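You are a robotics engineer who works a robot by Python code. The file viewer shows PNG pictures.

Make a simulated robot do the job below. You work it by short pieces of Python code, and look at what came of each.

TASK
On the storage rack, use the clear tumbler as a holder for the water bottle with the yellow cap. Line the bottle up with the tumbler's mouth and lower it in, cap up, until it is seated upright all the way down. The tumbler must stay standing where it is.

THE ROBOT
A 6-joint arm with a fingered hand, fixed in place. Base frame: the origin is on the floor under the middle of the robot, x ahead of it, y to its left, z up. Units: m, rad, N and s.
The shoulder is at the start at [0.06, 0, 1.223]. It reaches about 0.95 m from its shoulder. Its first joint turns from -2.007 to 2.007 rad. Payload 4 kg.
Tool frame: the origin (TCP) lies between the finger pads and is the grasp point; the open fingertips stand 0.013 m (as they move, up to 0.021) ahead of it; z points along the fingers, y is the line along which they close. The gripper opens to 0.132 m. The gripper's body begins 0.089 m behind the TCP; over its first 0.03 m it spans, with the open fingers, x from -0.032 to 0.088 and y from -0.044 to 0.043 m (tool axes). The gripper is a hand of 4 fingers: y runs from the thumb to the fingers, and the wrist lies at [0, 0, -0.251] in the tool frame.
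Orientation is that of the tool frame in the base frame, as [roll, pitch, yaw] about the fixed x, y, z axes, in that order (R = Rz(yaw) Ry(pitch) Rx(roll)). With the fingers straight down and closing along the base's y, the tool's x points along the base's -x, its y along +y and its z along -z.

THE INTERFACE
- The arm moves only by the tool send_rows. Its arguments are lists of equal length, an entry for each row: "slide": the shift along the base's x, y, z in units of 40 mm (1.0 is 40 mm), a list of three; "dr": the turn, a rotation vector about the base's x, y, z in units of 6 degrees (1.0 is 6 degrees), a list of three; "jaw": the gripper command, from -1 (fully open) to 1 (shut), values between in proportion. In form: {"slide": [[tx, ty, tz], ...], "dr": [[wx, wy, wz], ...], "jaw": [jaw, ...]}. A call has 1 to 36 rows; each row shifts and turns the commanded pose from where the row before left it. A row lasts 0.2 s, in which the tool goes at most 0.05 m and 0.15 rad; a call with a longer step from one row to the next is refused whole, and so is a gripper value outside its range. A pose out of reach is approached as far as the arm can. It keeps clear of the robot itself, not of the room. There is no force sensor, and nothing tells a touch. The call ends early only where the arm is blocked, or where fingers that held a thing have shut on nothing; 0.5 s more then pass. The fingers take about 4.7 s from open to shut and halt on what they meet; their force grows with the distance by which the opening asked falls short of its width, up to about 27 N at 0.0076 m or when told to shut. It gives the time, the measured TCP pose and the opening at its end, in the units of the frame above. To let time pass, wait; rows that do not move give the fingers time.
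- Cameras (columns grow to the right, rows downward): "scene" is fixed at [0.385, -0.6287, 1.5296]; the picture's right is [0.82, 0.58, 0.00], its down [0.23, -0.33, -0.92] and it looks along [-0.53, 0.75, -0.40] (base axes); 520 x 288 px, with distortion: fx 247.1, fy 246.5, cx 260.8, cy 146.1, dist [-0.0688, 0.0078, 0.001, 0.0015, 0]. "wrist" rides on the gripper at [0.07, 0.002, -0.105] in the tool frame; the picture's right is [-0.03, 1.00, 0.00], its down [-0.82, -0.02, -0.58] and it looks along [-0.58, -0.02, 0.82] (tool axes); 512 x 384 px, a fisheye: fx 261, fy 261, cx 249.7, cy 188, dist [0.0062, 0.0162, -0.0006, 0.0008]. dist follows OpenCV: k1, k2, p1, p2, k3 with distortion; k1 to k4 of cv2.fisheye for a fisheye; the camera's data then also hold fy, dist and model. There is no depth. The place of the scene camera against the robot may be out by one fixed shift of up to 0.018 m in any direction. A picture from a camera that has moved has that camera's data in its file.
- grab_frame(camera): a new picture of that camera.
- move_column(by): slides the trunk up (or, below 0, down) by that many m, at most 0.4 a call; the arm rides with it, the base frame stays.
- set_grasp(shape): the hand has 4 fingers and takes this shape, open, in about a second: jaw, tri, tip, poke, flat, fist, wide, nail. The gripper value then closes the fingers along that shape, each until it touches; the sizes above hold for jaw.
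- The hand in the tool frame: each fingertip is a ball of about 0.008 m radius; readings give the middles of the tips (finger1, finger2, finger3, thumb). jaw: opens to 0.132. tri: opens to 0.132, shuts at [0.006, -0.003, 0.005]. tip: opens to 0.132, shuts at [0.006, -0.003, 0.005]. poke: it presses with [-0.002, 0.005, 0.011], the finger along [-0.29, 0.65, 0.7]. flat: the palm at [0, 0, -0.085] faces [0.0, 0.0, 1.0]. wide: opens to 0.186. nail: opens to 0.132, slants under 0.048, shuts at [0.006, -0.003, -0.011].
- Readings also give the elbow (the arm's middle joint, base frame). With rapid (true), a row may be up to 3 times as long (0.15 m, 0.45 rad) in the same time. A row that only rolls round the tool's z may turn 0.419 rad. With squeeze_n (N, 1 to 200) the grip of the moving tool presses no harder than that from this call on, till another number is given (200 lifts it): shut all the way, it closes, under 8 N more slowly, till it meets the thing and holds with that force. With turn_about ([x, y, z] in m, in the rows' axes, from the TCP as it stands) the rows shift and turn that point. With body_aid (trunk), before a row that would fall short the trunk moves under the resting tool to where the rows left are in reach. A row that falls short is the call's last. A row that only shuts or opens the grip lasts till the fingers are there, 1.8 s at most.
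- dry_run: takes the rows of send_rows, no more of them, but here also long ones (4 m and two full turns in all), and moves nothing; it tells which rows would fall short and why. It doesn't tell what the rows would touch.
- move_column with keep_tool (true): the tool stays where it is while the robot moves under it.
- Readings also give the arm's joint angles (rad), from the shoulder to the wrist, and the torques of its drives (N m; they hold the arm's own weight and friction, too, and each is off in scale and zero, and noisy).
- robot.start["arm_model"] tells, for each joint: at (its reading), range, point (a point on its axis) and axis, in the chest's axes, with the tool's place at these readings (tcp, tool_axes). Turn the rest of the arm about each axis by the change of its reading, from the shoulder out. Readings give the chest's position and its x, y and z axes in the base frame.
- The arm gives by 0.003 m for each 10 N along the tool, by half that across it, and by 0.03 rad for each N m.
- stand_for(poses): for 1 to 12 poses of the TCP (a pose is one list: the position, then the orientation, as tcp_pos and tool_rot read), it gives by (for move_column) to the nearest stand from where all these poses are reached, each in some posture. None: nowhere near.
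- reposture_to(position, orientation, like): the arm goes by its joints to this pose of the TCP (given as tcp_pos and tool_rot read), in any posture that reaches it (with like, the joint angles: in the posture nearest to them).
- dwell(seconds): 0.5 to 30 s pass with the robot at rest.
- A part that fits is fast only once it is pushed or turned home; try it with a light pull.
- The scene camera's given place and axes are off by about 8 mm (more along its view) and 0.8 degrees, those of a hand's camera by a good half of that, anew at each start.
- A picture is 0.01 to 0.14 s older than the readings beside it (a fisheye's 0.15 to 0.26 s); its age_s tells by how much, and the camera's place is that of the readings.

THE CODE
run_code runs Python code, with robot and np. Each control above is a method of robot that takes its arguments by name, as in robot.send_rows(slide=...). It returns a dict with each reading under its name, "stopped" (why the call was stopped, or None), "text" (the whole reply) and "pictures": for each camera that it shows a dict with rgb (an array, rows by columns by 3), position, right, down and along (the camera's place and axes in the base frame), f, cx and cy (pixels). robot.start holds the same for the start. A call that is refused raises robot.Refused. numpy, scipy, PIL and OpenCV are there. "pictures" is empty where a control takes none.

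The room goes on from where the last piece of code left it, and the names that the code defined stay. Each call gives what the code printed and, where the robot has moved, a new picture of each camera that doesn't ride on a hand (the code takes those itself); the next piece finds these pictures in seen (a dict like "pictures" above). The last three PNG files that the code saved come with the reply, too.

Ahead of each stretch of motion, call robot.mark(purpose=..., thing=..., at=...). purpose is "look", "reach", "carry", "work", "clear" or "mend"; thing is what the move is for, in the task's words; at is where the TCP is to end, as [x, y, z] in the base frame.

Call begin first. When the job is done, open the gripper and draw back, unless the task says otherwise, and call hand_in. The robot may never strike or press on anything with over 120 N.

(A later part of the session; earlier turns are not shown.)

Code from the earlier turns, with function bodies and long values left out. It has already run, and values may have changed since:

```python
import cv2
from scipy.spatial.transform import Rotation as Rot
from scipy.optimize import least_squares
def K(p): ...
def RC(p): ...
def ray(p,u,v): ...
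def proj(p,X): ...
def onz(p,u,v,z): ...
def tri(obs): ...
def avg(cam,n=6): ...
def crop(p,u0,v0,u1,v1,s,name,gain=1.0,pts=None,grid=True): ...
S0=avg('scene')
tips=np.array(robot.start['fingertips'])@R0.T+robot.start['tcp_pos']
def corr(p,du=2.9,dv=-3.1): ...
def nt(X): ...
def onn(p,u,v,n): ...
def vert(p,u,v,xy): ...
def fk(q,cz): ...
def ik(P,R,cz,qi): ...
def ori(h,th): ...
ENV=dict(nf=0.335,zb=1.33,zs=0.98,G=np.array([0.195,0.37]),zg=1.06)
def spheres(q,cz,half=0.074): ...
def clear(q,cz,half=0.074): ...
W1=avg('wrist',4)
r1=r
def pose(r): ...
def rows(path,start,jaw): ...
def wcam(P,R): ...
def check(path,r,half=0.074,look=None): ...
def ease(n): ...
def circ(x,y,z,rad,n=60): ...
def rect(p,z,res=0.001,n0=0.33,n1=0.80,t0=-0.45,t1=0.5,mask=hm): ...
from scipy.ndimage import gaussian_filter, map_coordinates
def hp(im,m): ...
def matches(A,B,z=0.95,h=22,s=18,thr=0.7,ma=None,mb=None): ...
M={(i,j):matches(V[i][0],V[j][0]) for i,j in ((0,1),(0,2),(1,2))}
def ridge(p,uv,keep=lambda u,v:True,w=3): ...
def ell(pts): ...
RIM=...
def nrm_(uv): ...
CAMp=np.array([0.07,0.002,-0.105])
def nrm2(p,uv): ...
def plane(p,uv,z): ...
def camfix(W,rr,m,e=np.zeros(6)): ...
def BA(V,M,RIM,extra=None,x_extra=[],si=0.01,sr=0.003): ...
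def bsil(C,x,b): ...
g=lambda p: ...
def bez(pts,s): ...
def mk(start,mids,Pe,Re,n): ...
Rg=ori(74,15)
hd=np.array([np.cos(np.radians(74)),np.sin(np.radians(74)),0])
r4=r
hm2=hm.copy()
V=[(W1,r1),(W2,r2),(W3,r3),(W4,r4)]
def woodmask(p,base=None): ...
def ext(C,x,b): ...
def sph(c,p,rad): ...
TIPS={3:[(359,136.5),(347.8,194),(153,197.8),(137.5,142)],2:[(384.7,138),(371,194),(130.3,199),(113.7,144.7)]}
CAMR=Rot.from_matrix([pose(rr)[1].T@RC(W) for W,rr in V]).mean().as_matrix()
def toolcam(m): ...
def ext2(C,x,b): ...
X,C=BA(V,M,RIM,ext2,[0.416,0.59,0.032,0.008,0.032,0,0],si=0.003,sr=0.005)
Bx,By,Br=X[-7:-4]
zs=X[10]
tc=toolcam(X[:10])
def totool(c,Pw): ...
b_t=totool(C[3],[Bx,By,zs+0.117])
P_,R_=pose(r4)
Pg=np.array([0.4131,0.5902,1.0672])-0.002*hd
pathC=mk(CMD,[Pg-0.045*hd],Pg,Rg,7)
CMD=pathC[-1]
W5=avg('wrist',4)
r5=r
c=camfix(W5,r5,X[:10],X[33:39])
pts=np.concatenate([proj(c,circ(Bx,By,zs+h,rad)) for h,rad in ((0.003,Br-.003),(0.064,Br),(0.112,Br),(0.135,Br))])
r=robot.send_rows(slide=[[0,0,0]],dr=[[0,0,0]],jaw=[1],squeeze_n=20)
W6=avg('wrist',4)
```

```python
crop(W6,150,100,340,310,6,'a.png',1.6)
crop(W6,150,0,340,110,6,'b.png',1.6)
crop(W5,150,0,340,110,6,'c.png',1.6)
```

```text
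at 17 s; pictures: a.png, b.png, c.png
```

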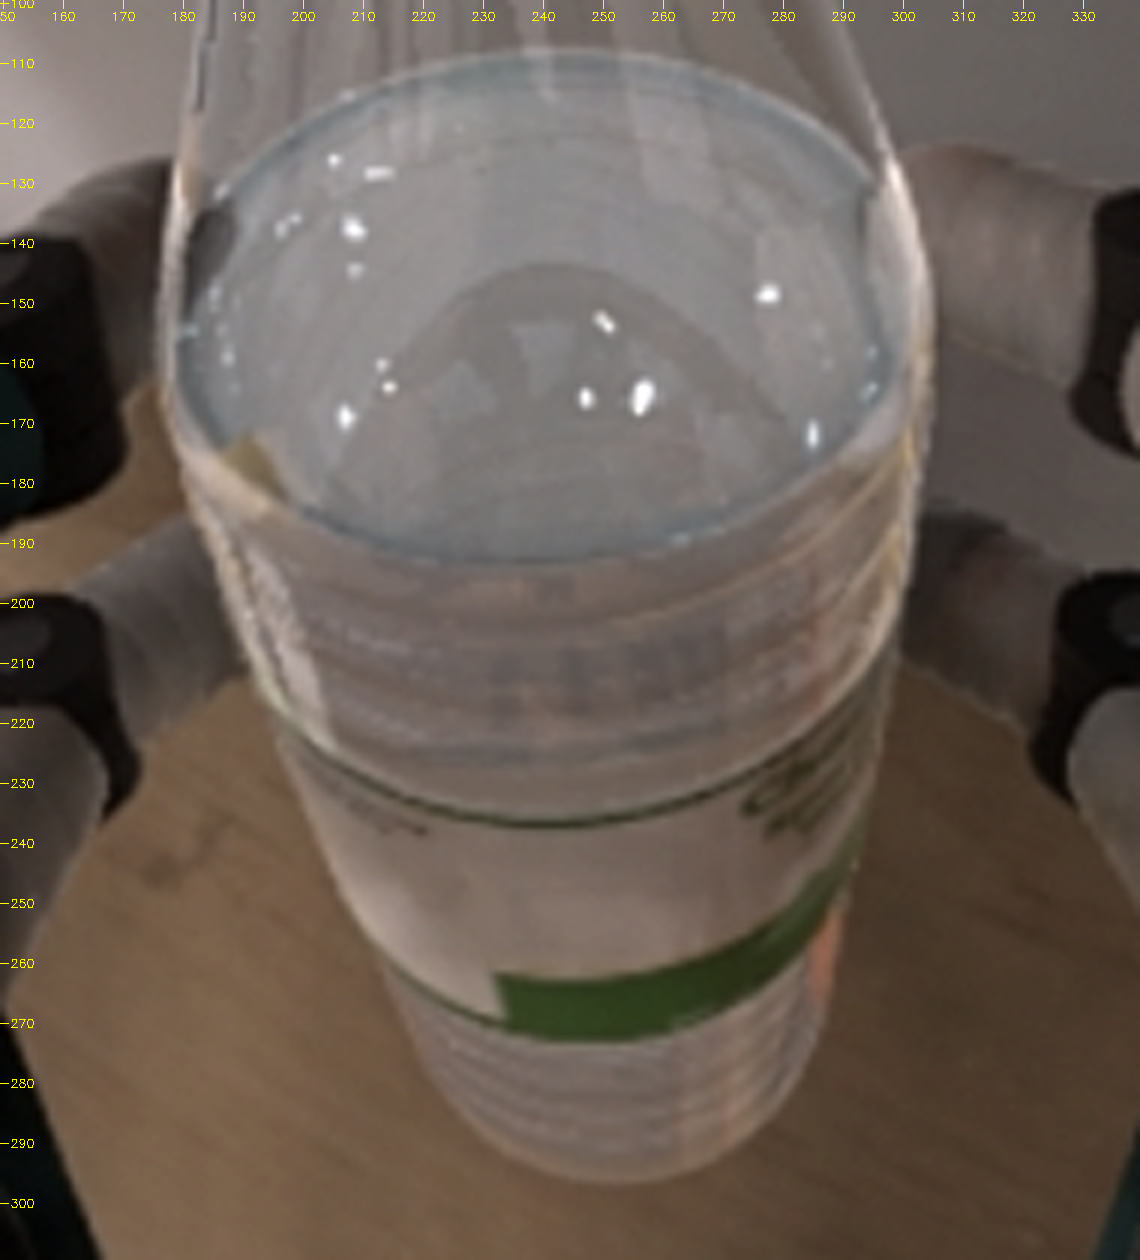

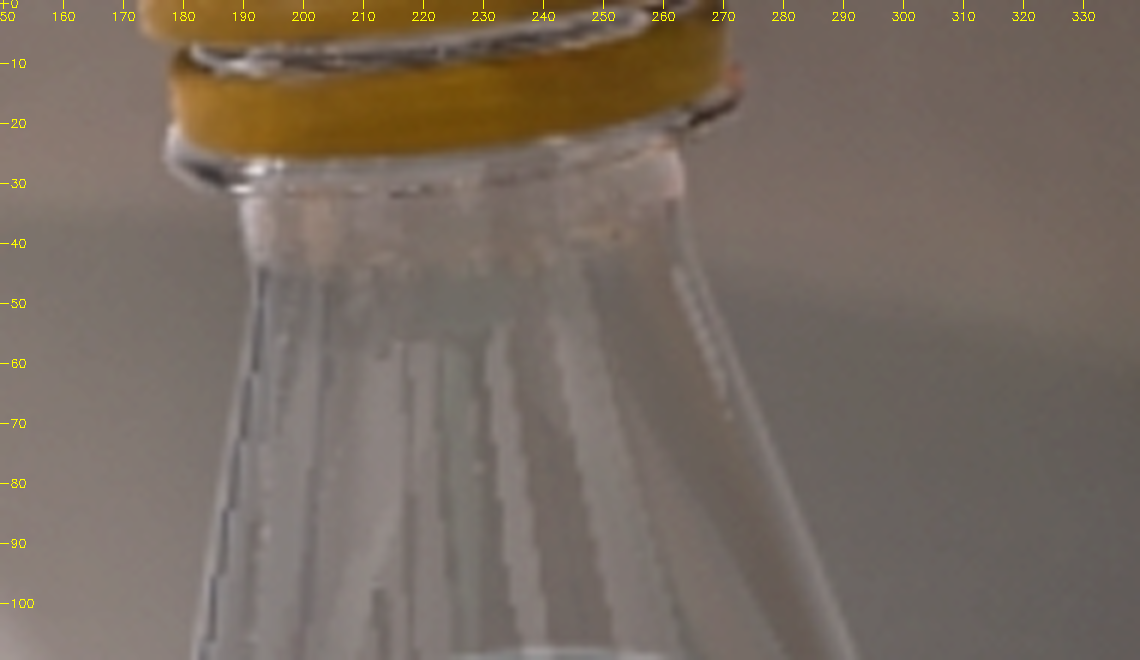

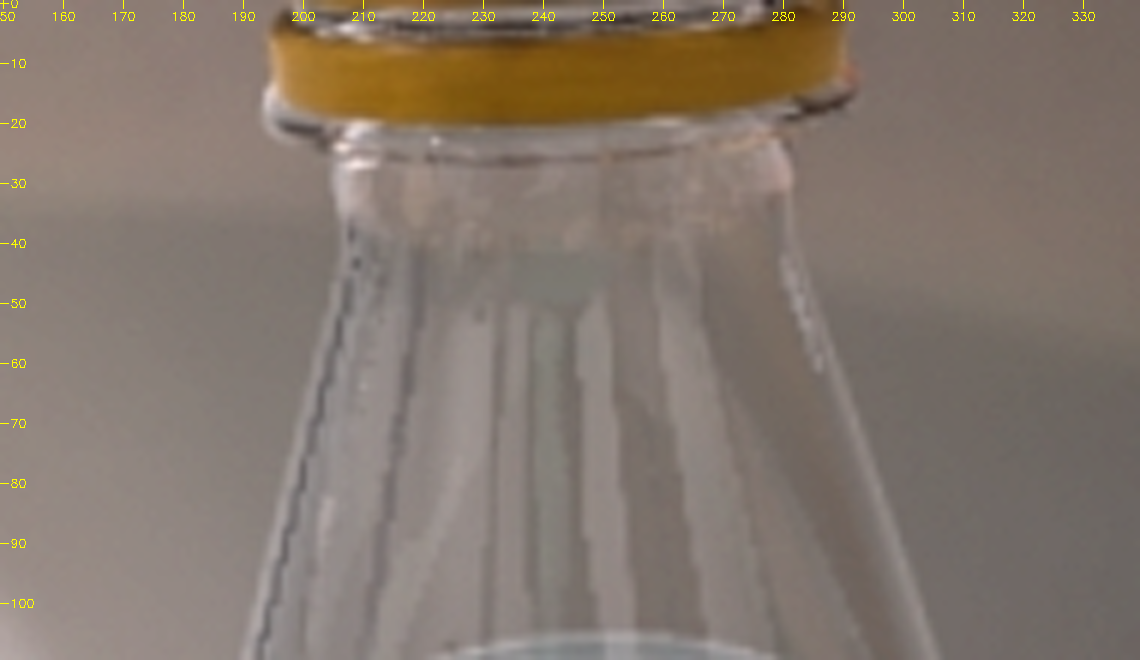

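```python
Gx,Gy,Gz,Gr=X[11:15]
kn=plane(C[3],[(331,294.3)],zs)[0]; cor=plane(C[2],[(67,86.5)],zs)[0]; cl=plane(C[2],[(198.5,67)],zs+0.008)[0]; ws=plane(C[2],[(455.5,251)],zs)[0]
print(kn,nt(cor),cl,ws, nt(plane(C[1],[(214,186)],zs)[0]))
obs=[(tips[2],(389.3,186.6)),(tips[3],(374.5,182.5)),([Gx,Gy,zs+0.011],(358.5,175.7)),([Gx,Gy,Gz],(361,160.5)),([Bx,By,zs+0.207],(430,132.5)),([Bx,By,zs+0.004],(418.7,173)),(kn,(425.3,189.8)),(cor,(318.5,148.3)),(cl,(371,156)),(ws,(481,225.3))]
def scam(x):
    p=dict(S0);p['position']=S0['position']+x[:3];p['right'],p['down'],p['along']=(Rot.from_rotvec(x[3:]).as_matrix()@RC(S0)).T;return p
s=least_squares(lambda x:np.r_[np.concatenate([proj(scam(x),a)[0]-b for a,b in obs])/0.7,x[:3]/0.012,x[3:]/0.012],np.zeros(6)); print(s.x,s.fun.round(1))
Sc=scam(s.x)
for n in (0.345,0.36): print([nt(onn(Sc,*uv,n)) for uv in [(325,80),(385,103),(431,122),(519,158)]])
ENV.update(nf=0.35,zb=1.33,zs=0.948,G=np.array([Gx,Gy]),zg=Gz)
Rp=ori(103,15); Ph=np.array([Gx,Gy,1.180])
pathD=mk(CMD,[CMD[0]+[0,0,0.075],[0.33,0.47,1.185],[0.25,0.41,1.185]],Ph,Rp,22)
check(pathD,r,half=0.045,look=[[Gx,Gy,Gz]])
print([ (round(np.linalg.norm(p[:2]-[Gx,Gy])-0.073,3),round(p[2]-0.121-Gz,3)) for p,_ in pathD[10:]])
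```

```text
[0.4528 0.4537 0.9474] [0.3562 0.4897 0.9474] [0.1914 0.6468 0.9554] [0.6351 0.3112 0.9474] [0.3491 0.0114 0.9474]
[-0.0029 -0.0001 -0.0076 -0.0059  0.0061 -0.0005] [-0.4  0.1  0.2  0.1  0.4  0.3  1.  -1.3 -0.5 -0.1 -0.5  0.2 -0.1  0.3
 -1.3  0.   1.5  0.4 -0.2  0.1 -0.2 -0.  -0.6 -0.5  0.5 -0. ]
[array([0.345 , 0.4468, 1.3361]), array([ 0.345 , -0.0281,  1.3351]), array([ 0.345 , -0.2185,  1.3328]), array([ 0.345 , -0.4284,  1.3332])]
[array([0.36  , 0.4803, 1.3307]), array([ 0.36  , -0.0083,  1.3297]), array([ 0.36  , -0.2041,  1.3273]), array([ 0.36  , -0.4201,  1.3278])]
0 [0.412 0.588 1.075] [-0.89  0.37  1.71  2.06  0.46 -0.65] 0.000 {'beam': (0.05, 'fore'), 'shelf': (0.095, 'fing'), 'tumb': (0.103, 'wrist')} [[-35, 557]]
1 [0.411 0.586 1.084] [-0.88  0.36  1.69  1.98  0.47 -0.57] 0.000 {'beam': (0.047, 'fore'), 'shelf': (0.104, 'fing'), 'tumb': (0.111, 'wrist')} [[-26, 543]]
2 [0.408 0.583 1.094] [-0.87  0.35  1.68  1.9   0.48 -0.5 ] 0.000 {'beam': (0.044, 'fore'), 'shelf': (0.113, 'fing'), 'tumb': (0.12, 'wrist')} [[-17, 527]]
3 [0.404 0.577 1.104] [-0.86  0.33  1.68  1.83  0.5  -0.43] 0.000 {'beam': (0.042, 'fore'), 'shelf': (0.124, 'fing'), 'tumb': (0.129, 'wrist')} [[-6, 509]]
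4 [0.399 0.569 1.115] [-0.85  0.3   1.68  1.76  0.53 -0.37] 0.000 {'beam': (0.039, 'fore'), 'shelf': (0.134, 'fing'), 'tumb': (0.136, 'palm')} [[6, 489]]
5 [0.391 0.559 1.125] [-0.83  0.27  1.69  1.7   0.56 -0.32] 0.000 {'beam': (0.037, 'fore'), 'shelf': (0.145, 'fing'), 'tumb': (0.14, 'palm')} [[18, 469]]
6 [0.381 0.547 1.135] [-0.82  0.24  1.71  1.65  0.59 -0.28] 0.000 {'beam': (0.035, 'fore'), 'shelf': (0.155, 'fing'), 'tumb': (0.141, 'palm')} [[32, 447]]
7 [0.37  0.534 1.145] [-0.8   0.2   1.73  1.61  0.63 -0.25] 0.000 {'beam': (0.034, 'fore'), 'shelf': (0.164, 'fing'), 'tumb': (0.138, 'fing')} [[47, 426]]
8 [0.357 0.519 1.153] [-0.79  0.15  1.76  1.58  0.67 -0.23] 0.000 {'beam': (0.032, 'fore'), 'shelf': (0.173, 'fing'), 'tumb': (0.133, 'fing')} [[62, 405]]
9 [0.342 0.503 1.16 ] [-0.77  0.11  1.8   1.55  0.72 -0.21] 0.000 {'beam': (0.032, 'fore'), 'shelf': (0.18, 'fing'), 'tumb': (0.129, 'fing')} [[79, 385]]
10 [0.327 0.487 1.167] [-0.75  0.06  1.83  1.53  0.76 -0.2 ] 0.000 {'beam': (0.033, 'fore'), 'shelf': (0.186, 'fing'), 'tumb': (0.122, 'fing')} [[97, 366]]
11 [0.311 0.472 1.172] [-0.74  0.02  1.87  1.51  0.8  -0.19] 0.000 {'beam': (0.034, 'fore'), 'shelf': (0.192, 'fing'), 'tumb': (0.116, 'fing')} [[115, 349]]
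12 [0.295 0.458 1.176] [-0.72 -0.03  1.9   1.49  0.84 -0.18] 0.000 {'beam': (0.032, 'cam'), 'shelf': (0.195, 'fing'), 'tumb': (0.111, 'fing')} [[134, 334]]
13 [0.279 0.444 1.178] [-0.71 -0.07  1.94  1.47  0.88 -0.17] 0.000 {'beam': (0.029, 'cam'), 'shelf': (0.198, 'fing'), 'tumb': (0.108, 'fing')} [[152, 320]]
14 [0.264 0.433 1.18 ] [-0.7  -0.1   1.97  1.46  0.91 -0.17] 0.000 {'beam': (0.027, 'cam'), 'shelf': (0.2, 'fing'), 'tumb': (0.108, 'fing')} [[170, 309]]
15 [0.25  0.423 1.181] [-0.7  -0.13  1.99  1.45  0.95 -0.17] 0.000 {'beam': (0.026, 'cam'), 'shelf': (0.201, 'fing'), 'tumb': (0.109, 'fing')} [[186, 300]]
16 [0.236 0.415 1.182] [-0.69 -0.16  2.02  1.44  0.97 -0.17] 0.000 {'beam': (0.026, 'cam'), 'shelf': (0.202, 'fing'), 'tumb': (0.109, 'fing')} [[201, 293]]
17 [0.224 0.408 1.182] [-0.69 -0.18  2.04  1.44  0.99 -0.17] 0.000 {'beam': (0.026, 'cam'), 'shelf': (0.202, 'fing'), 'tumb': (0.109, 'fing')} [[215, 288]]
18 [0.213 0.404 1.181] [-0.7  -0.2   2.06  1.43  1.01 -0.17] 0.000 {'beam': (0.026, 'cam'), 'shelf': (0.201, 'fing'), 'tumb': (0.109, 'fing')} [[227, 284]]
19 [0.204 0.4   1.181] [-0.7  -0.22  2.07  1.43  1.02 -0.17] 0.000 {'beam': (0.027, 'cam'), 'shelf': (0.201, 'fing'), 'tumb': (0.109, 'fing')} [[238, 282]]
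20 [0.196 0.397 1.18 ] [-0.71 -0.23  2.08  1.43  1.03 -0.18] 0.000 {'beam': (0.027, 'cam'), 'shelf': (0.2, 'fing'), 'tumb': (0.108, 'fing')} [[247, 281]]
21 [0.19  0.396 1.18 ] [-0.71 -0.24  2.09  1.43  1.04 -0.18] 0.000 {'beam': (0.028, 'cam'), 'shelf': (0.2, 'fing'), 'tumb': (0.108, 'fing')} [[254, 280]]
[(np.float64(0.092), np.float64(0.005)), (np.float64(0.07), np.float64(0.01)), (np.float64(0.049), np.float64(0.014)), (np.float64(0.029), np.float64(0.017)), (np.float64(0.01), np.float64(0.019)), (np.float64(-0.007), np.float64(0.02)), (np.float64(-0.023), np.float64(0.021)), (np.float64(-0.036), np.float64(0.021)), (np.float64(-0.048), np.float64(0.02)), (np.float64(-0.058), np.float64(0.02)), (np.float64(-0.067), np.float64(0.019)), (np.float64(-0.073), np.float64(0.019))]
at 17 s; pictures: none, as the robot has not moved
```

```python
robot.mark(purpose='carry',thing='water bottle with the yellow cap',at=[float(Gx),float(Gy),1.076])
r=robot.send_rows(**rows(pathD[:4],CMD,1),squeeze_n=16); print(r['text']); CMD=pathD[3]
W7=avg('wrist',4); r7=r; S7=avg('scene',4)
crop(W7,0,0,512,384,3,'a.png',1.4,pts,grid=False)
crop(S7,340,100,460,200,9,'b.png',1.4)
```

```text
clock: 18.5
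tcp_pos: [0.404, 0.5774, 1.1013]
tool_rot: [-3.132, -1.306, 1.356]
gripper_width: 0.0562
shape: jaw
fingertips: [[0.0179, 0.0297, 0.0039], [-0.0182, 0.0321, 0.0036], [-0.018, -0.0376, 0.0045], [0.0192, -0.0378, 0.0058]]
joint angles: [-0.86, 0.333, 0.0, 1.679, 1.831, 0.504, -0.438]
joint torques: [0.14, -19.35, 0.36, -8.76, 0.93, 0.94, 0.1]
elbow: [0.1651, 0.1203, 1.2595]
joints allow a turn about the tool's z of: [3.316, -2.443]
trunk travel left (down, up): [-0.61, 0.38]
chest position: [-0.0002, 0.0007, 0.9048]
chest axes: [[1.0, 0.0, -0.0003], [0.0, 1.0, -0.0004], [0.0003, 0.0004, 1.0]]
at 19 s; pictures: scene, a.png, b.png
```

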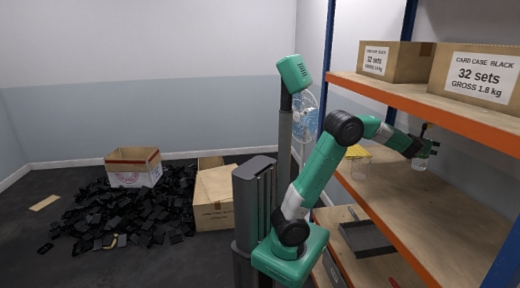

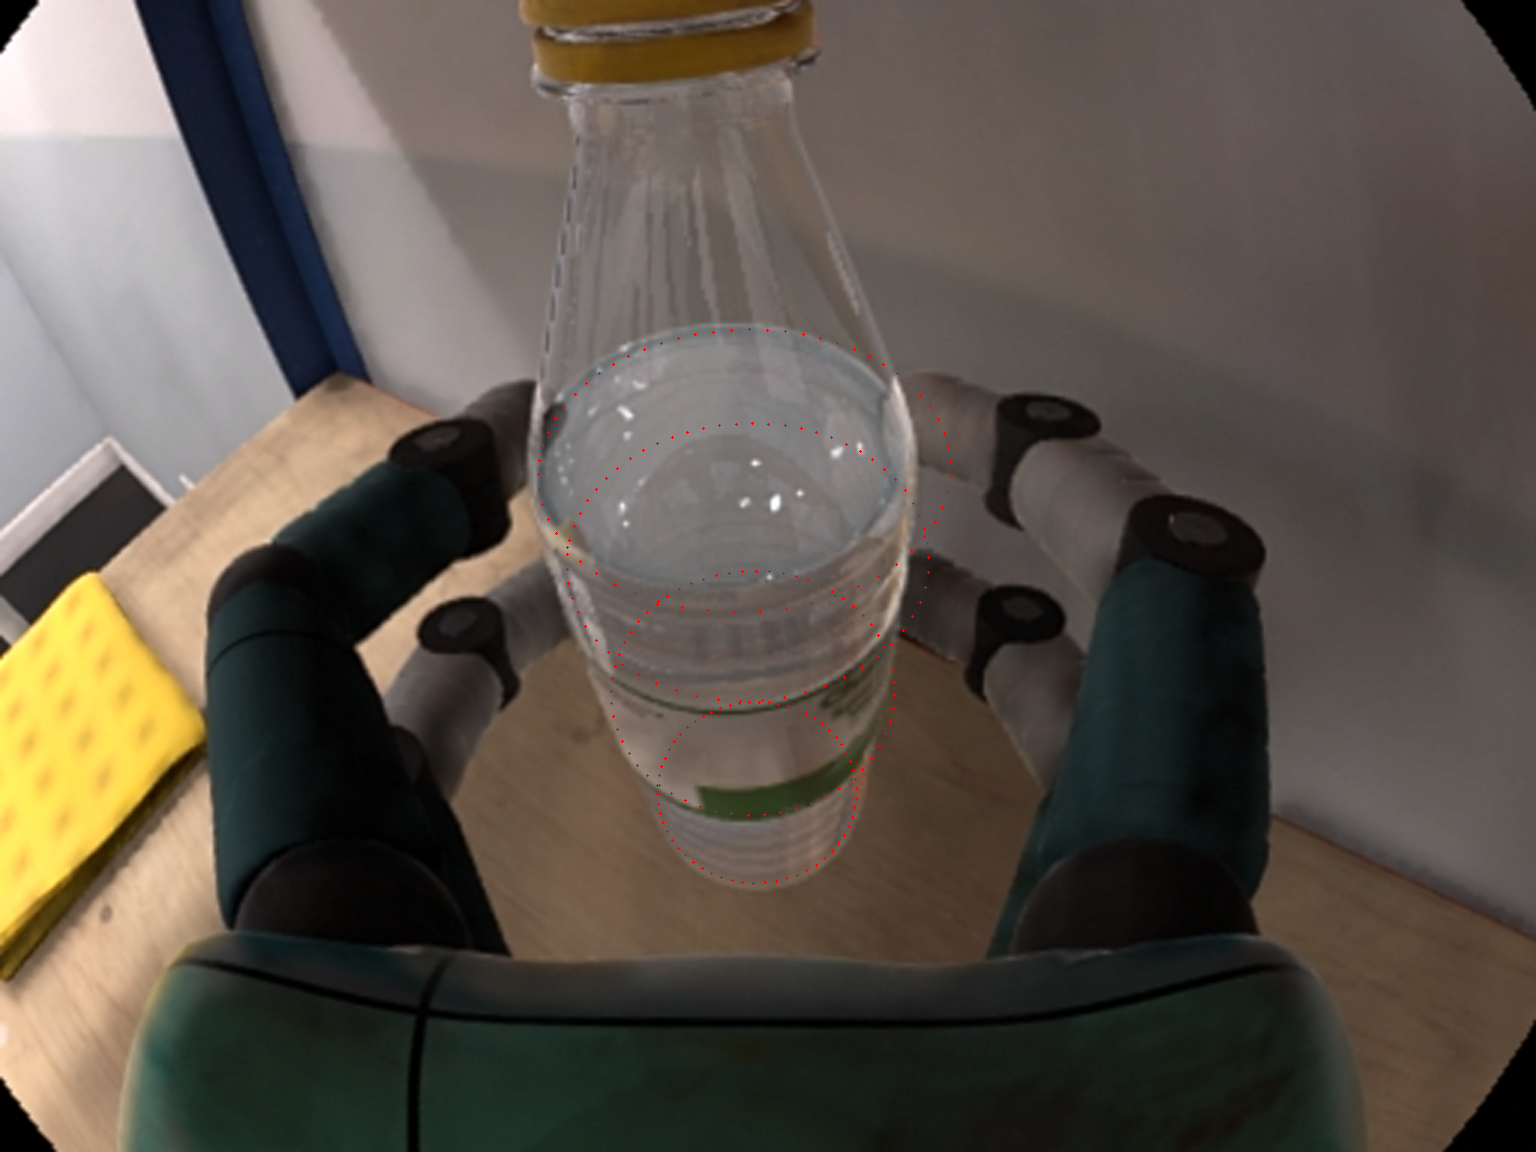

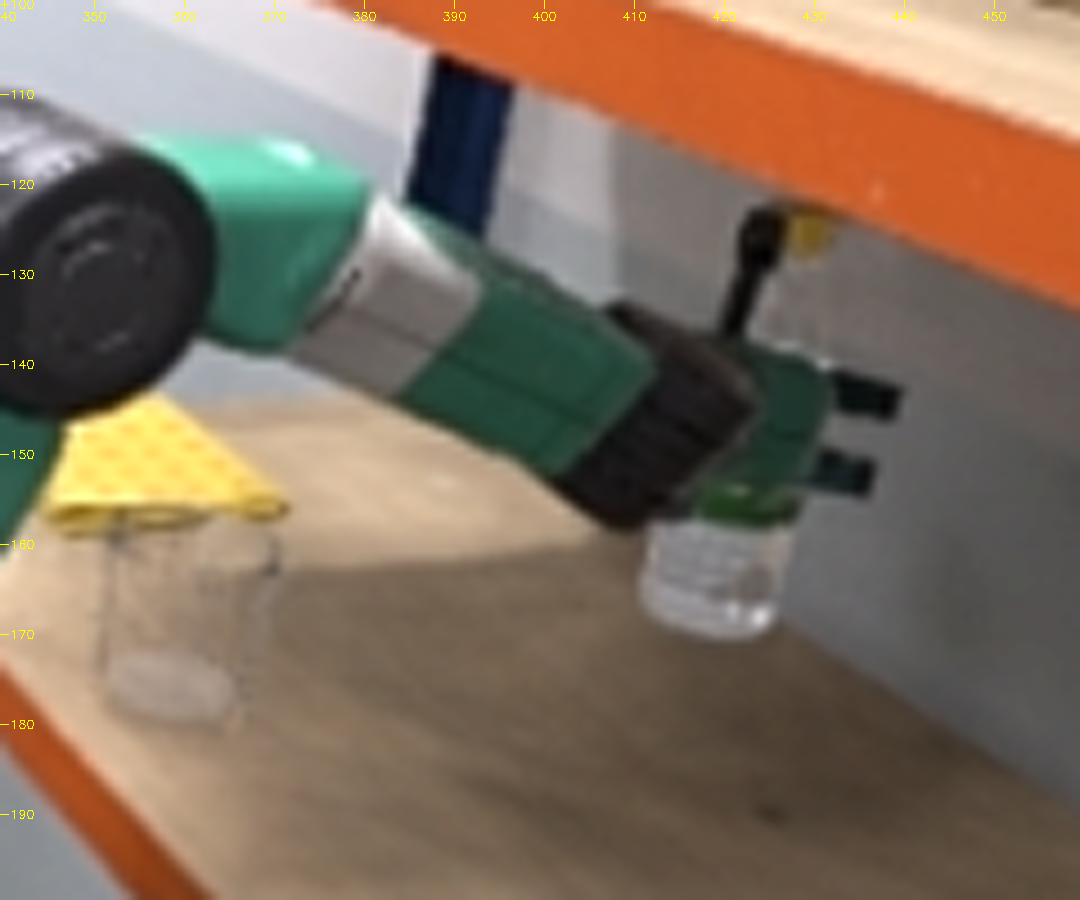

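```python
def edge(img,uv,sign=0,w=3.5,closed=False):
    uv=np.array(uv,float); t=np.gradient(uv,axis=0); nr=np.c_[t[:,1],-t[:,0]]; nr/=np.linalg.norm(nr,axis=1)[:,None]; ss=np.arange(-w,w+.01,0.1); out=[]
    g_=gaussian_filter(img,0.7)
    for a,b in zip(uv,nr):
        q=a+ss[:,None]*b; d=np.gradient(map_coordinates(g_,[q[:,1],q[:,0]],order=3,mode='nearest')); k=(np.abs(d) if sign==0 else sign*d).argmax()
        if 1<k<len(ss)-2: out.append(q[k])
    return np.array(out)
from scipy.interpolate import splprep,splev
def spl(p,n=25):
    tck,_=splprep(np.array(p,float).T,s=0,k=min(3,len(p)-1)); return np.array(splev(np.linspace(0,1,n),tck)).T
def feats(W,g_):
    f=W['rgb'].astype(float)+1; yb=(f[...,0]-f[...,2])/f.sum(2); gr=(f[...,1]-f[...,0])/f.sum(2)
    return dict(cap=edge(yb,spl(g_['cap'])),top=ridge(W,spl(g_['top']))[1:-1],low=edge(gr,spl(g_['low'])),bot=edge(yb,spl(g_['bot'])),
      caps=np.r_[edge(yb,spl(g_['cl'],5)),edge(yb,spl(g_['cr'],5))],sil=np.r_[edge(yb,spl(g_['sl'],10)),edge(yb,spl(g_['sr'],10))])
G5=dict(cap=[(200,17.5),(215,20),(240,20.3),(265,18.5),(285,14.5)],top=[(205,219),(222,229),(250,233.5),(275,229),(294,217)],low=[(240,270.5),(252,271.6),(270,269),(285,261)],bot=[(225,281),(237,292),(253,295.6),(270,291.5),(283,279)],cl=[(194.7,7),(195.7,14)],cr=[(290.3,3),(289.7,11)],sl=[(205,235),(217,267)],sr=[(301,230),(291,265)])
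G7=dict(cap=[(184,25),(198,27),(222,26.5),(247,23.5),(266,18)],top=[(200,224),(217,234),(243,237.5),(268,233),(286,221)],low=[(235,272),(247,273.3),(265,271),(280,263)],bot=[(224,282),(236,293),(252,296.6),(269,293),(282,281)],cl=[(177.7,14),(179,21)],cr=[(271.3,6),(271.3,13)],sl=[(200,234),(215,267)],sr=[(296,228),(287,265)])
F5,F7=feats(W5,G5),feats(W7,G7)
UP=np.array([np.cos(np.radians(15)),0,-np.sin(np.radians(15))]); FW=np.array([np.sin(np.radians(15)),0,np.cos(np.radians(15))]); YY=np.array([0,1.,0])
def bres(F,base,ax,sh,rc,rb):
    o=[]
    for k,(h,rad) in zip(('cap','top','low','bot'),sh):
        d=nrm2(tc,F[k])@RC(tc).T; c=base+h*ax; e1=np.cross(ax,YY);e1/=np.linalg.norm(e1);e2=np.cross(ax,e1)
        t=np.linspace(-1.9,1.9,800)[:,None]; cur=proj(tc,c+rad*(-e1*np.cos(t)+e2*np.sin(t))); tg=np.gradient(cur,axis=0); tg/=np.linalg.norm(tg,axis=1)[:,None]
        j=np.linalg.norm(F[k][:,None]-cur[None],axis=2).argmin(1); dd=F[k]-cur[j]; o.append(dd[:,0]*tg[j,1]-dd[:,1]*tg[j,0])
    for k,rad in (('caps',rc),('sil',rb)):
        d=nrm2(tc,F[k])@RC(tc).T; n=np.cross(d,ax); n/=np.linalg.norm(n,axis=1)[:,None]; o.append((np.abs(n@(base-tc['position']))-rad)/0.0005)
    return np.concatenate(o)
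b5=totool(camfix(W5,r5,X[:10],X[33:39]),[Bx,By,zs])
s5=least_squares(lambda x:np.r_[bres(F5,b5+x[0]*FW+x[1]*YY,UP+x[2]*YY,x[3:11].reshape(4,2),x[11],x[12]),x[0]/0.001,(x[12]-0.0321)/0.0002,(x[4]-x[11])/0.0002,(x[6]-x[12])/0.0002,(x[8]-x[12])/0.0002],[0,0,0,0.197,0.015,0.112,0.032,0.064,0.032,0.008,0.031,0.015,0.032],loss='soft_l1',x_scale=0.001); print(s5.x,np.std(s5.fun))
SH=s5.x[3:11].reshape(4,2)
def inhand(F):
    s=least_squares(lambda x:bres(F,b5+x[0]*FW+x[1]*YY+x[2]*UP,(UP+x[3]*FW+x[4]*YY)/np.linalg.norm(UP+x[3]*FW+x[4]*YY),SH,s5.x[11],s5.x[12]),np.zeros(5),loss='soft_l1',x_scale=0.001); x=s.x
    print('fw,y,up,leanfw,leany',x,np.std(s.fun)); a=UP+x[3]*FW+x[4]*YY; return b5+x[0]*FW+x[1]*YY+x[2]*UP,a/np.linalg.norm(a),s.fun
bb,ba,fun=inhand(F7); print(bb,ba); print(fun.round(1))
crop(W5,150,0,340,310,4,'a.png',1.5,np.concatenate(list(F5.values())));crop(W7,150,0,340,310,4,'b.png',1.5,np.concatenate(list(F7.values())))
```

```text
[ 0.0001  0.0013 -0.0034  0.1973  0.0151  0.1118  0.0321  0.065   0.032
  0.0047  0.0314  0.0151  0.0321] 0.6852255765824958
fw,y,up,leanfw,leany [ 0.0004  0.0003 -0.0006 -0.0138 -0.028 ] 1.4879658281080026
[-0.1142  0.0002  0.0316] [ 0.9619 -0.028  -0.272 ]
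[-0.3 -0.1 -0.3 -0.3 -0.2 -0.1 -0.3  0.   0.   0.1  0.1  0.  -0.1  0.1
 -0.   0.1 -0.2 -0.1  0.1 -0.1 -0.  -0.1 -0.2 -0.3 -0.3 -0.5 -0.2 -0.
 -0.   0.2  0.2  0.5  0.4  0.4  0.4  0.5  0.5  0.6  0.4  0.6  0.5  0.3
  0.4  0.4  0.5  0.7  0.5  0.5  0.6  0.8  0.7  0.2  0.5  0.9  1.   0.7
 -0.5 -0.4 -0.2 -0.1 -0.4 -0.1 -0.6  0.  -0.1 -0.2 -1.  -1.  -0.5 -0.3
 -0.3 -0.2 -0.2 -0.   0.   0.2  0.1  0.4  0.5  0.3  0.3  0.6  0.5  0.2
  0.2  0.3  0.1 -0.2  0.1 -0.4 -0.5 -1.  -1.  -1.2 -1.1 -0.9 -1.  -0.9
 -1.  -1.3 -1.4 -1.1 -0.6 -1.1 -1.  -0.9 -1.7 -2.6 -5.1 -2.4 -4.1 -1.2
 -1.6 -3.6 -5.2 -5.8 -1.9 -6.4 -3.6 -8.5]
at 19 s; pictures: a.png, b.png
```

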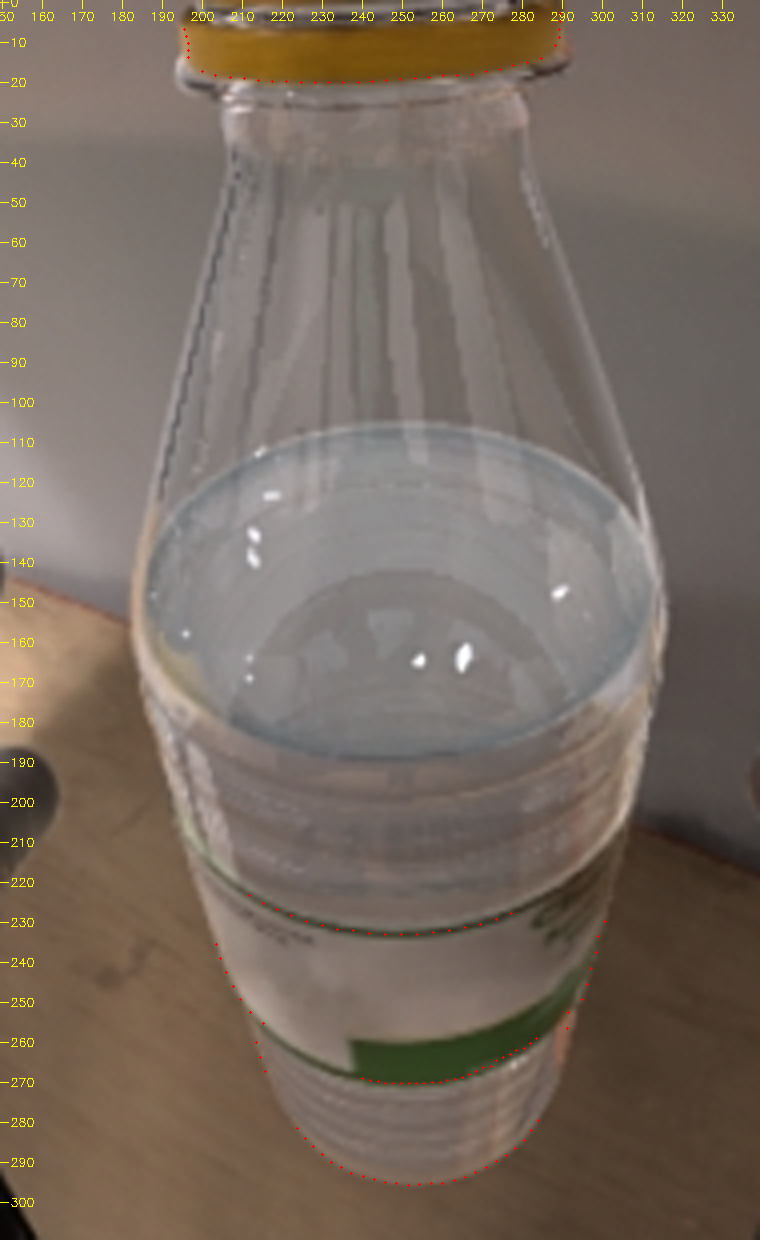

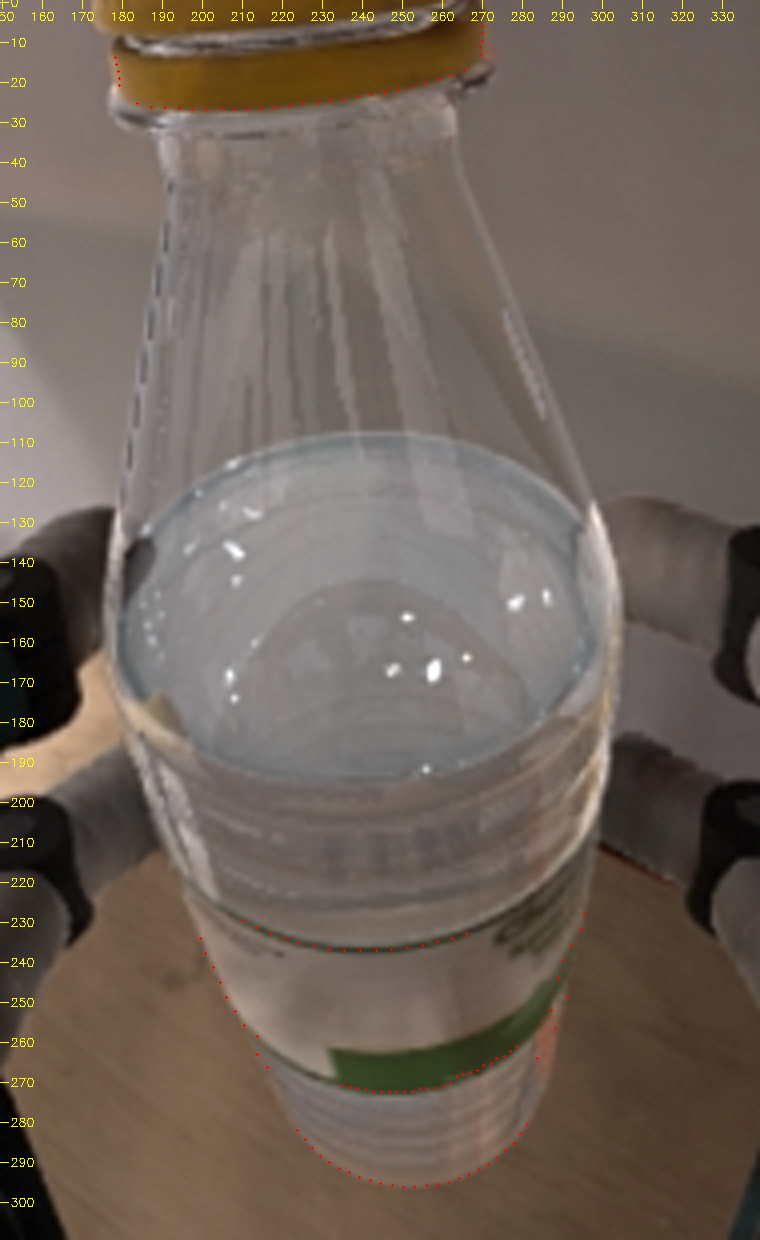

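```python
ba=UP-0.027*YY-0.008*FW; ba/=np.linalg.norm(ba); bb=bb+0.0006*FW
Rp0=ori(103,15); a_=Rp0@ba; Rp=Rot.from_rotvec(np.cross(a_,[0,0,1.])).as_matrix()@Rp0
Ph=np.array([Gx,Gy,Gz+0.020])-Rp@bb; print(Ph,Rp@ba)
dR=Rot.from_matrix(Rp@Rp0.T).as_rotvec(); dP=Ph-pathD[-1][0]; rest=pathD[4:]
pathE=[(p+dP*s,Rot.from_rotvec(dR*s).as_matrix()@rr) for (p,rr),s in zip(rest,ease(len(rest)))]
a=rows(pathE,CMD,1); t=robot.dry_run(**a)['text']; print(t)
if t.startswith('every row'):
    r=robot.send_rows(**a); print(r['text']); CMD=pathE[-1]
    W8=avg('wrist',6); r8=r; S8=avg('scene',6)
    print(pose(r)[0]-CMD[0],Rot.from_matrix(pose(r)[1]@CMD[1].T).as_rotvec())
    c=camfix(W8,r8,X[:10])
    crop(W8,0,0,512,384,3,'a.png',1.3,grid=False)
    crop(W8,180,225,330,335,9,'b.png',1.3,proj(c,circ(Gx,Gy,Gz,Gr)))
    crop(S8,320,80,430,195,9,'c.png',1.3)
```

```text
[0.1928 0.3958 1.1787] [-0. -0.  1.]
every row is in reach
fingertips at the last pose, as now bent (base frame): [[0.221, 0.413, 1.193], [0.224, 0.404, 1.159], [0.155, 0.389, 1.16], [0.154, 0.399, 1.196]]
clock: 22.5
tcp_pos: [0.1934, 0.3964, 1.1784]
tool_rot: [-3.031, -1.295, 1.691]
gripper_width: 0.0562
shape: jaw
fingertips: [[0.0179, 0.0297, 0.0039], [-0.0182, 0.0321, 0.0036], [-0.018, -0.0376, 0.0045], [0.0192, -0.0378, 0.0058]]
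joint angles: [-0.707, -0.222, 0.0, 2.072, 1.41, 1.052, -0.14]
joint torques: [-0.13, -6.38, 0.27, -7.66, 1.91, 0.38, 0.03]
elbow: [0.0209, -0.0323, 1.2954]
joints allow a turn about the tool's z of: [3.142, -2.793]
trunk travel left (down, up): [-0.61, 0.38]
chest position: [-0.0005, 0.0004, 0.9048]
chest axes: [[1.0, 0.0, 0.0], [0.0, 1.0, -0.0001], [0.0, 0.0001, 1.0]]
[ 0.0006  0.0006 -0.0003] [-0.005  0.002 -0.   ]
at 23 s; pictures: scene, a.png, b.png, c.png
```

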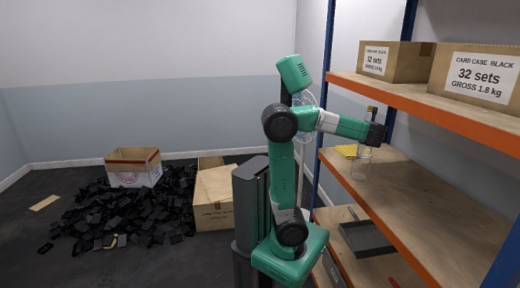

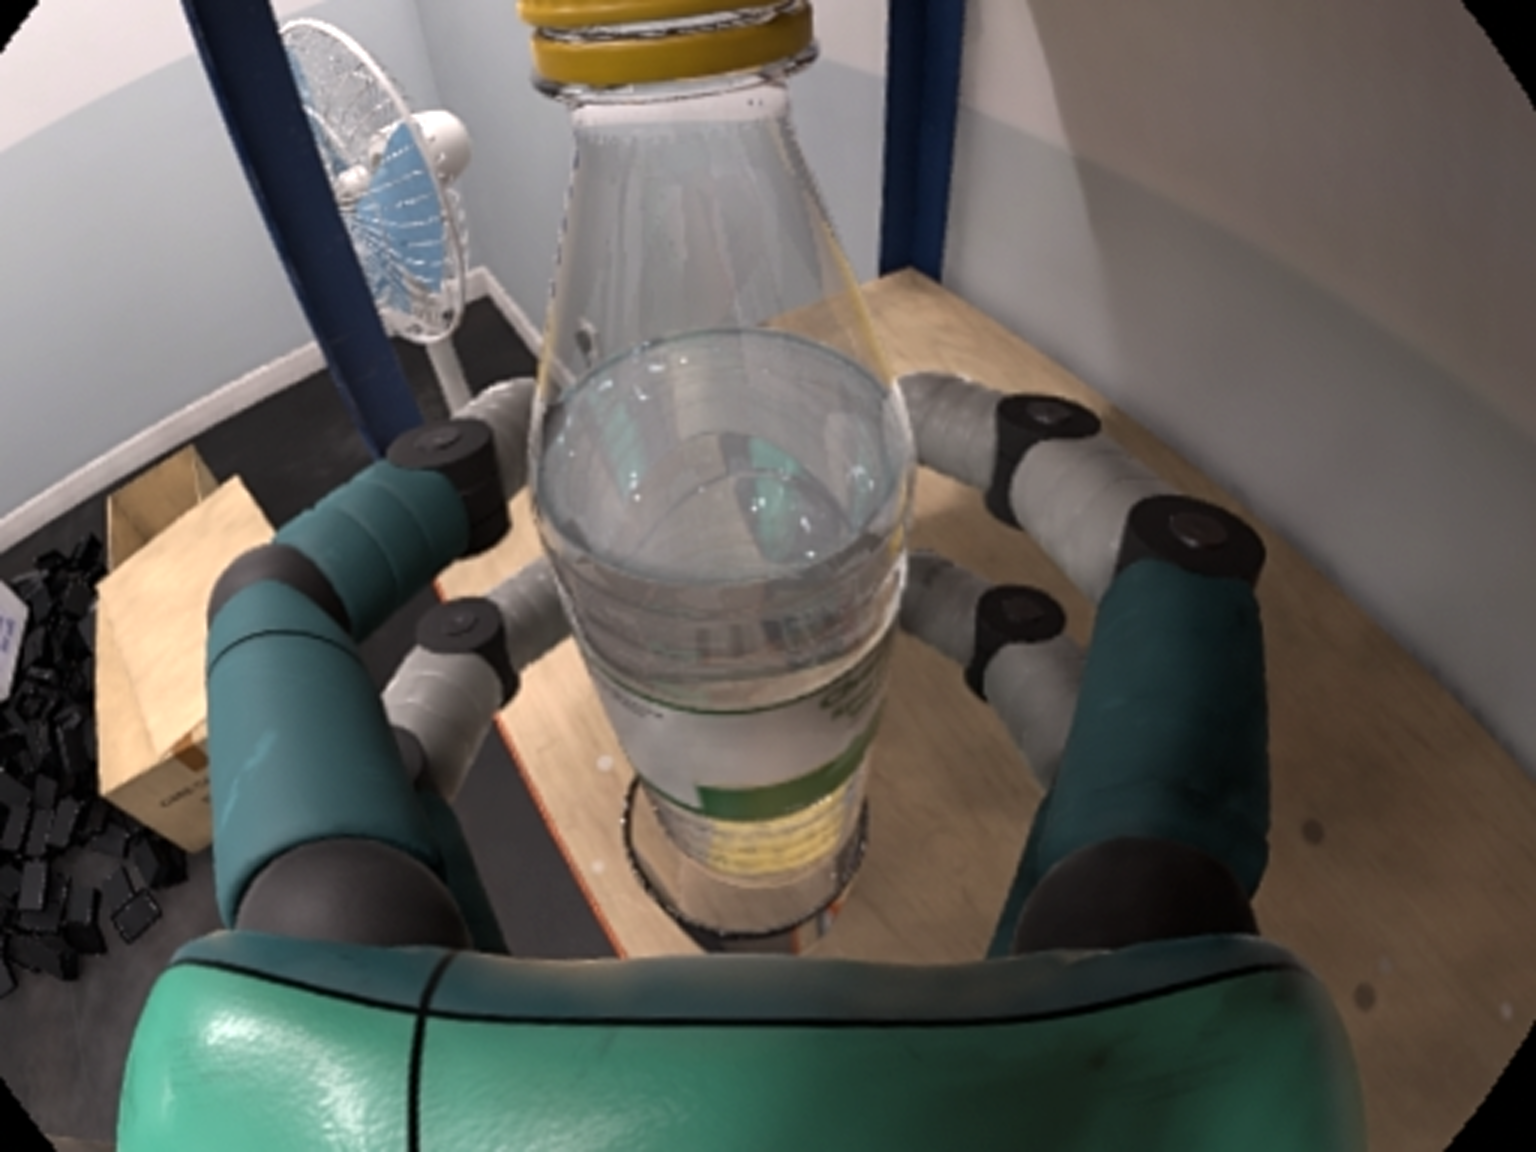

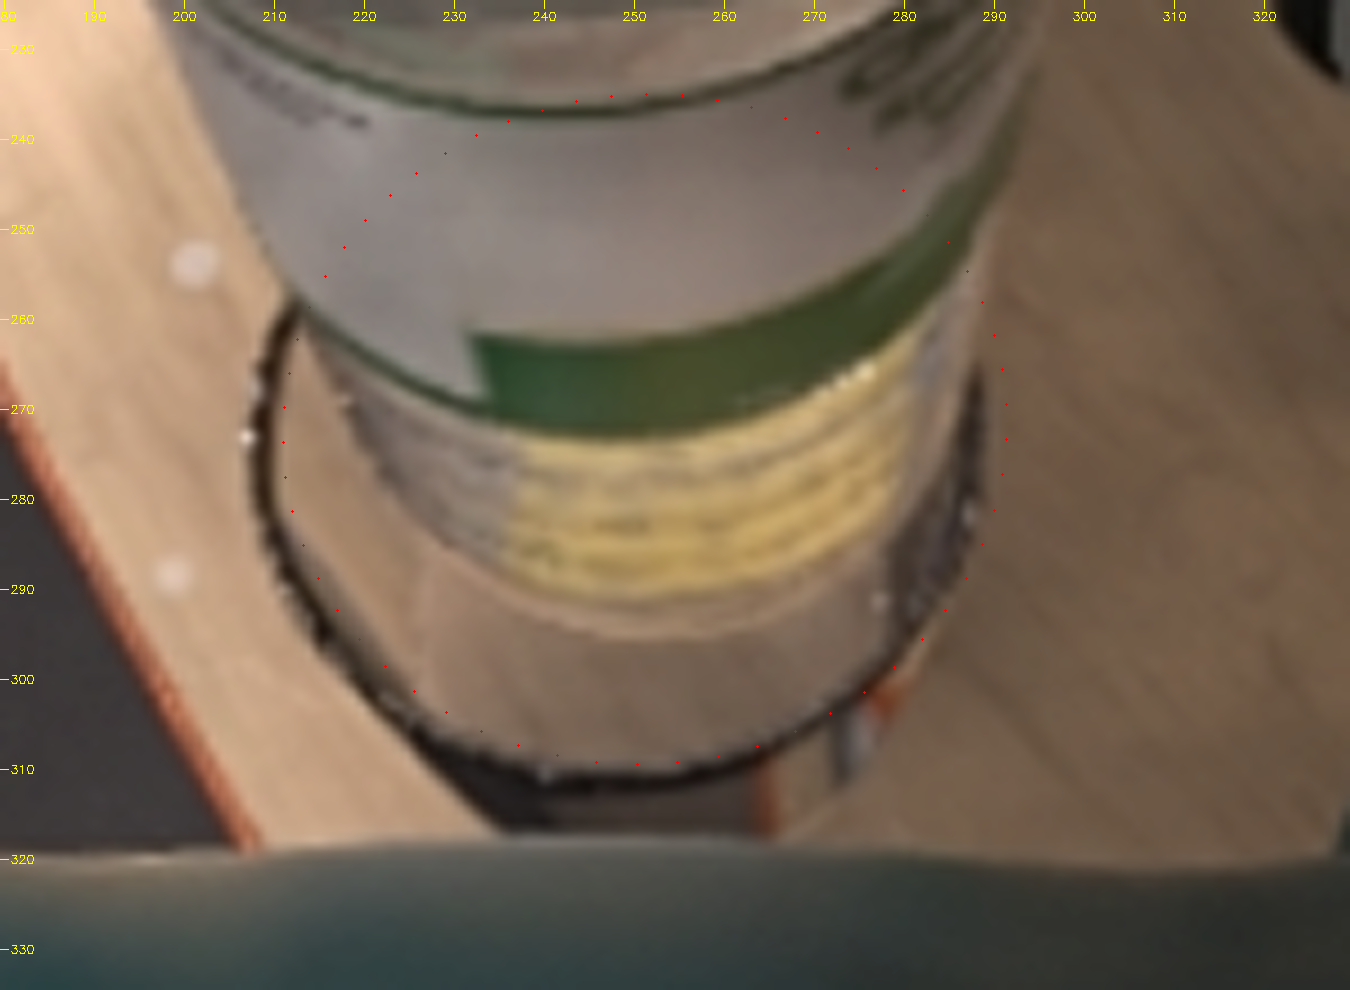

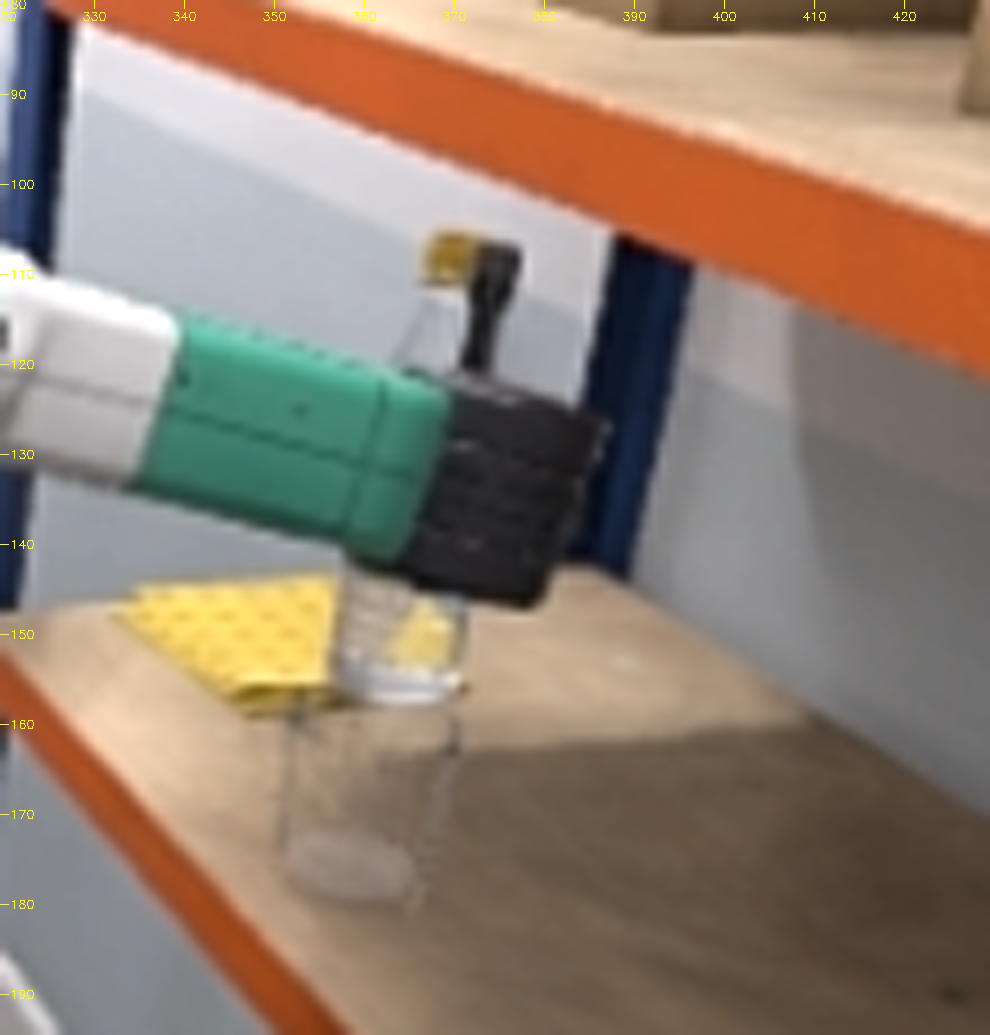

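```python
V=V[:4]+[(W8,r8)]
RIM[4]=ridge(W8,spl([(211,261),(208.5,274),(211.5,289),(221,302),(233,309),(247,311.5),(262,308.7),(275,301.5),(284,289.5),(287.7,273)],40))[1:-1]
m8=hm2.copy(); cv2.fillPoly(m8,[np.round(np.array([(500,0),(830,0),(900,360),(1110,380),(1280,520),(1100,950),(980,950),(1030,790),(905,660),(885,860),(830,960),(690,960),(610,840),(620,760),(570,665),(440,810),(200,600),(520,360)])/3).astype(np.int32)],0)
for i in (1,2): M[(i,4)]=matches(V[i][0],W8,z=0.947,mb=m8,h=18)
M[(1,4)]=np.r_[M[(1,4)],[[207,35.7,201.2,254],[194.7,60,198.7,288.7]]]; M[(3,4)]=np.array([[331,294.3,437,276.7]]); M[(2,4)]=np.r_[M[(2,4)],[[346,161,437,276.7],[455.5,251,502,336.7]]]
print({k:len(v) for k,v in M.items()},len(RIM[4]))
Xo=X.copy()
X,C=BA(V,M,RIM,ext2,[0.416,0.59,0.032,0.008,0.032,0,0],si=0.003,sr=0.005)
c=C[4]
def toworld(c,pt): return c['position']+RC(c)@RC(tc).T@(pt-tc['position'])
BOT=np.array([(223,279.5),(229,285.7),(238,292.5),(245,294.8),(253,295.7),(261,295),(268,292.7),(275,288.3)])
bw=toworld(c,bb); aw=toworld(c,bb+ba)-bw; print('base',bw,'axis',aw)
q=plane(c,BOT,bw[2]+0.0047)[:,:2]; sb=least_squares(lambda x:np.linalg.norm(q-x,axis=1)-0.0314,bw[:2]); print('base by outline',sb.x,sb.fun)
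print('offset',X[11:13]-bw[:2],X[11:13]-sb.x, 'height over rim',bw[2]-X[13])
crop(W8,180,225,330,335,9,'b.png',1.3,np.r_[proj(c,circ(*X[11:15])),proj(c,circ(*sb.x,bw[2]+0.0047,0.0314)),proj(c,circ(X[11],X[12],X[10]+X[-4],0.031))])
```

```text
{(0, 1): 135, (0, 2): 184, (1, 2): 241, (0, 3): 28, (1, 3): 31, (2, 3): 66, (1, 4): 7, (2, 4): 24, (3, 4): 1} 30
mount [ 0.001   0.0034 -0.0069 -0.0049 -0.0015 -0.0061 -0.0018  0.0001  0.0004
  0.0008] [0.0005 0.0006 0.0014 0.0031 0.0031 0.0027 0.0021 0.0023 0.0018 0.001 ]
z 0.9475513921766037 0.0020105972308594624 rim [0.189  0.3957 1.0398 0.0386] [0.0009 0.0015 0.0019 0.0002] cost 165.74345702922727
[[ 0.0004  0.0012 -0.0005  0.0012  0.0031 -0.004 ]
 [-0.0021 -0.0016  0.0004 -0.0133 -0.0098  0.0147]
 [ 0.0008 -0.0002  0.0006  0.0017  0.0006  0.0023]
 [ 0.0002 -0.0003 -0.0001 -0.0009 -0.0039 -0.0027]
 [ 0.0007  0.0009 -0.0004  0.004   0.0012 -0.0067]]
extra [ 0.4141  0.5898  0.0321  0.0107  0.0296  0.0013 -0.0001] [0.0013 0.0028 0.0003 0.0012 0.0004 0.0007 0.001 ]
base [0.1928 0.3985 1.0593] axis [-0.0004 -0.0001  1.0001]
base by outline [0.1945 0.3984] [-0.     -0.0005  0.0002  0.0002  0.0002  0.0002  0.     -0.0005]
offset [-0.0038 -0.0027] [-0.0054 -0.0027] height over rim 0.01951092925454656
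at 23 s; pictures: b.png
```

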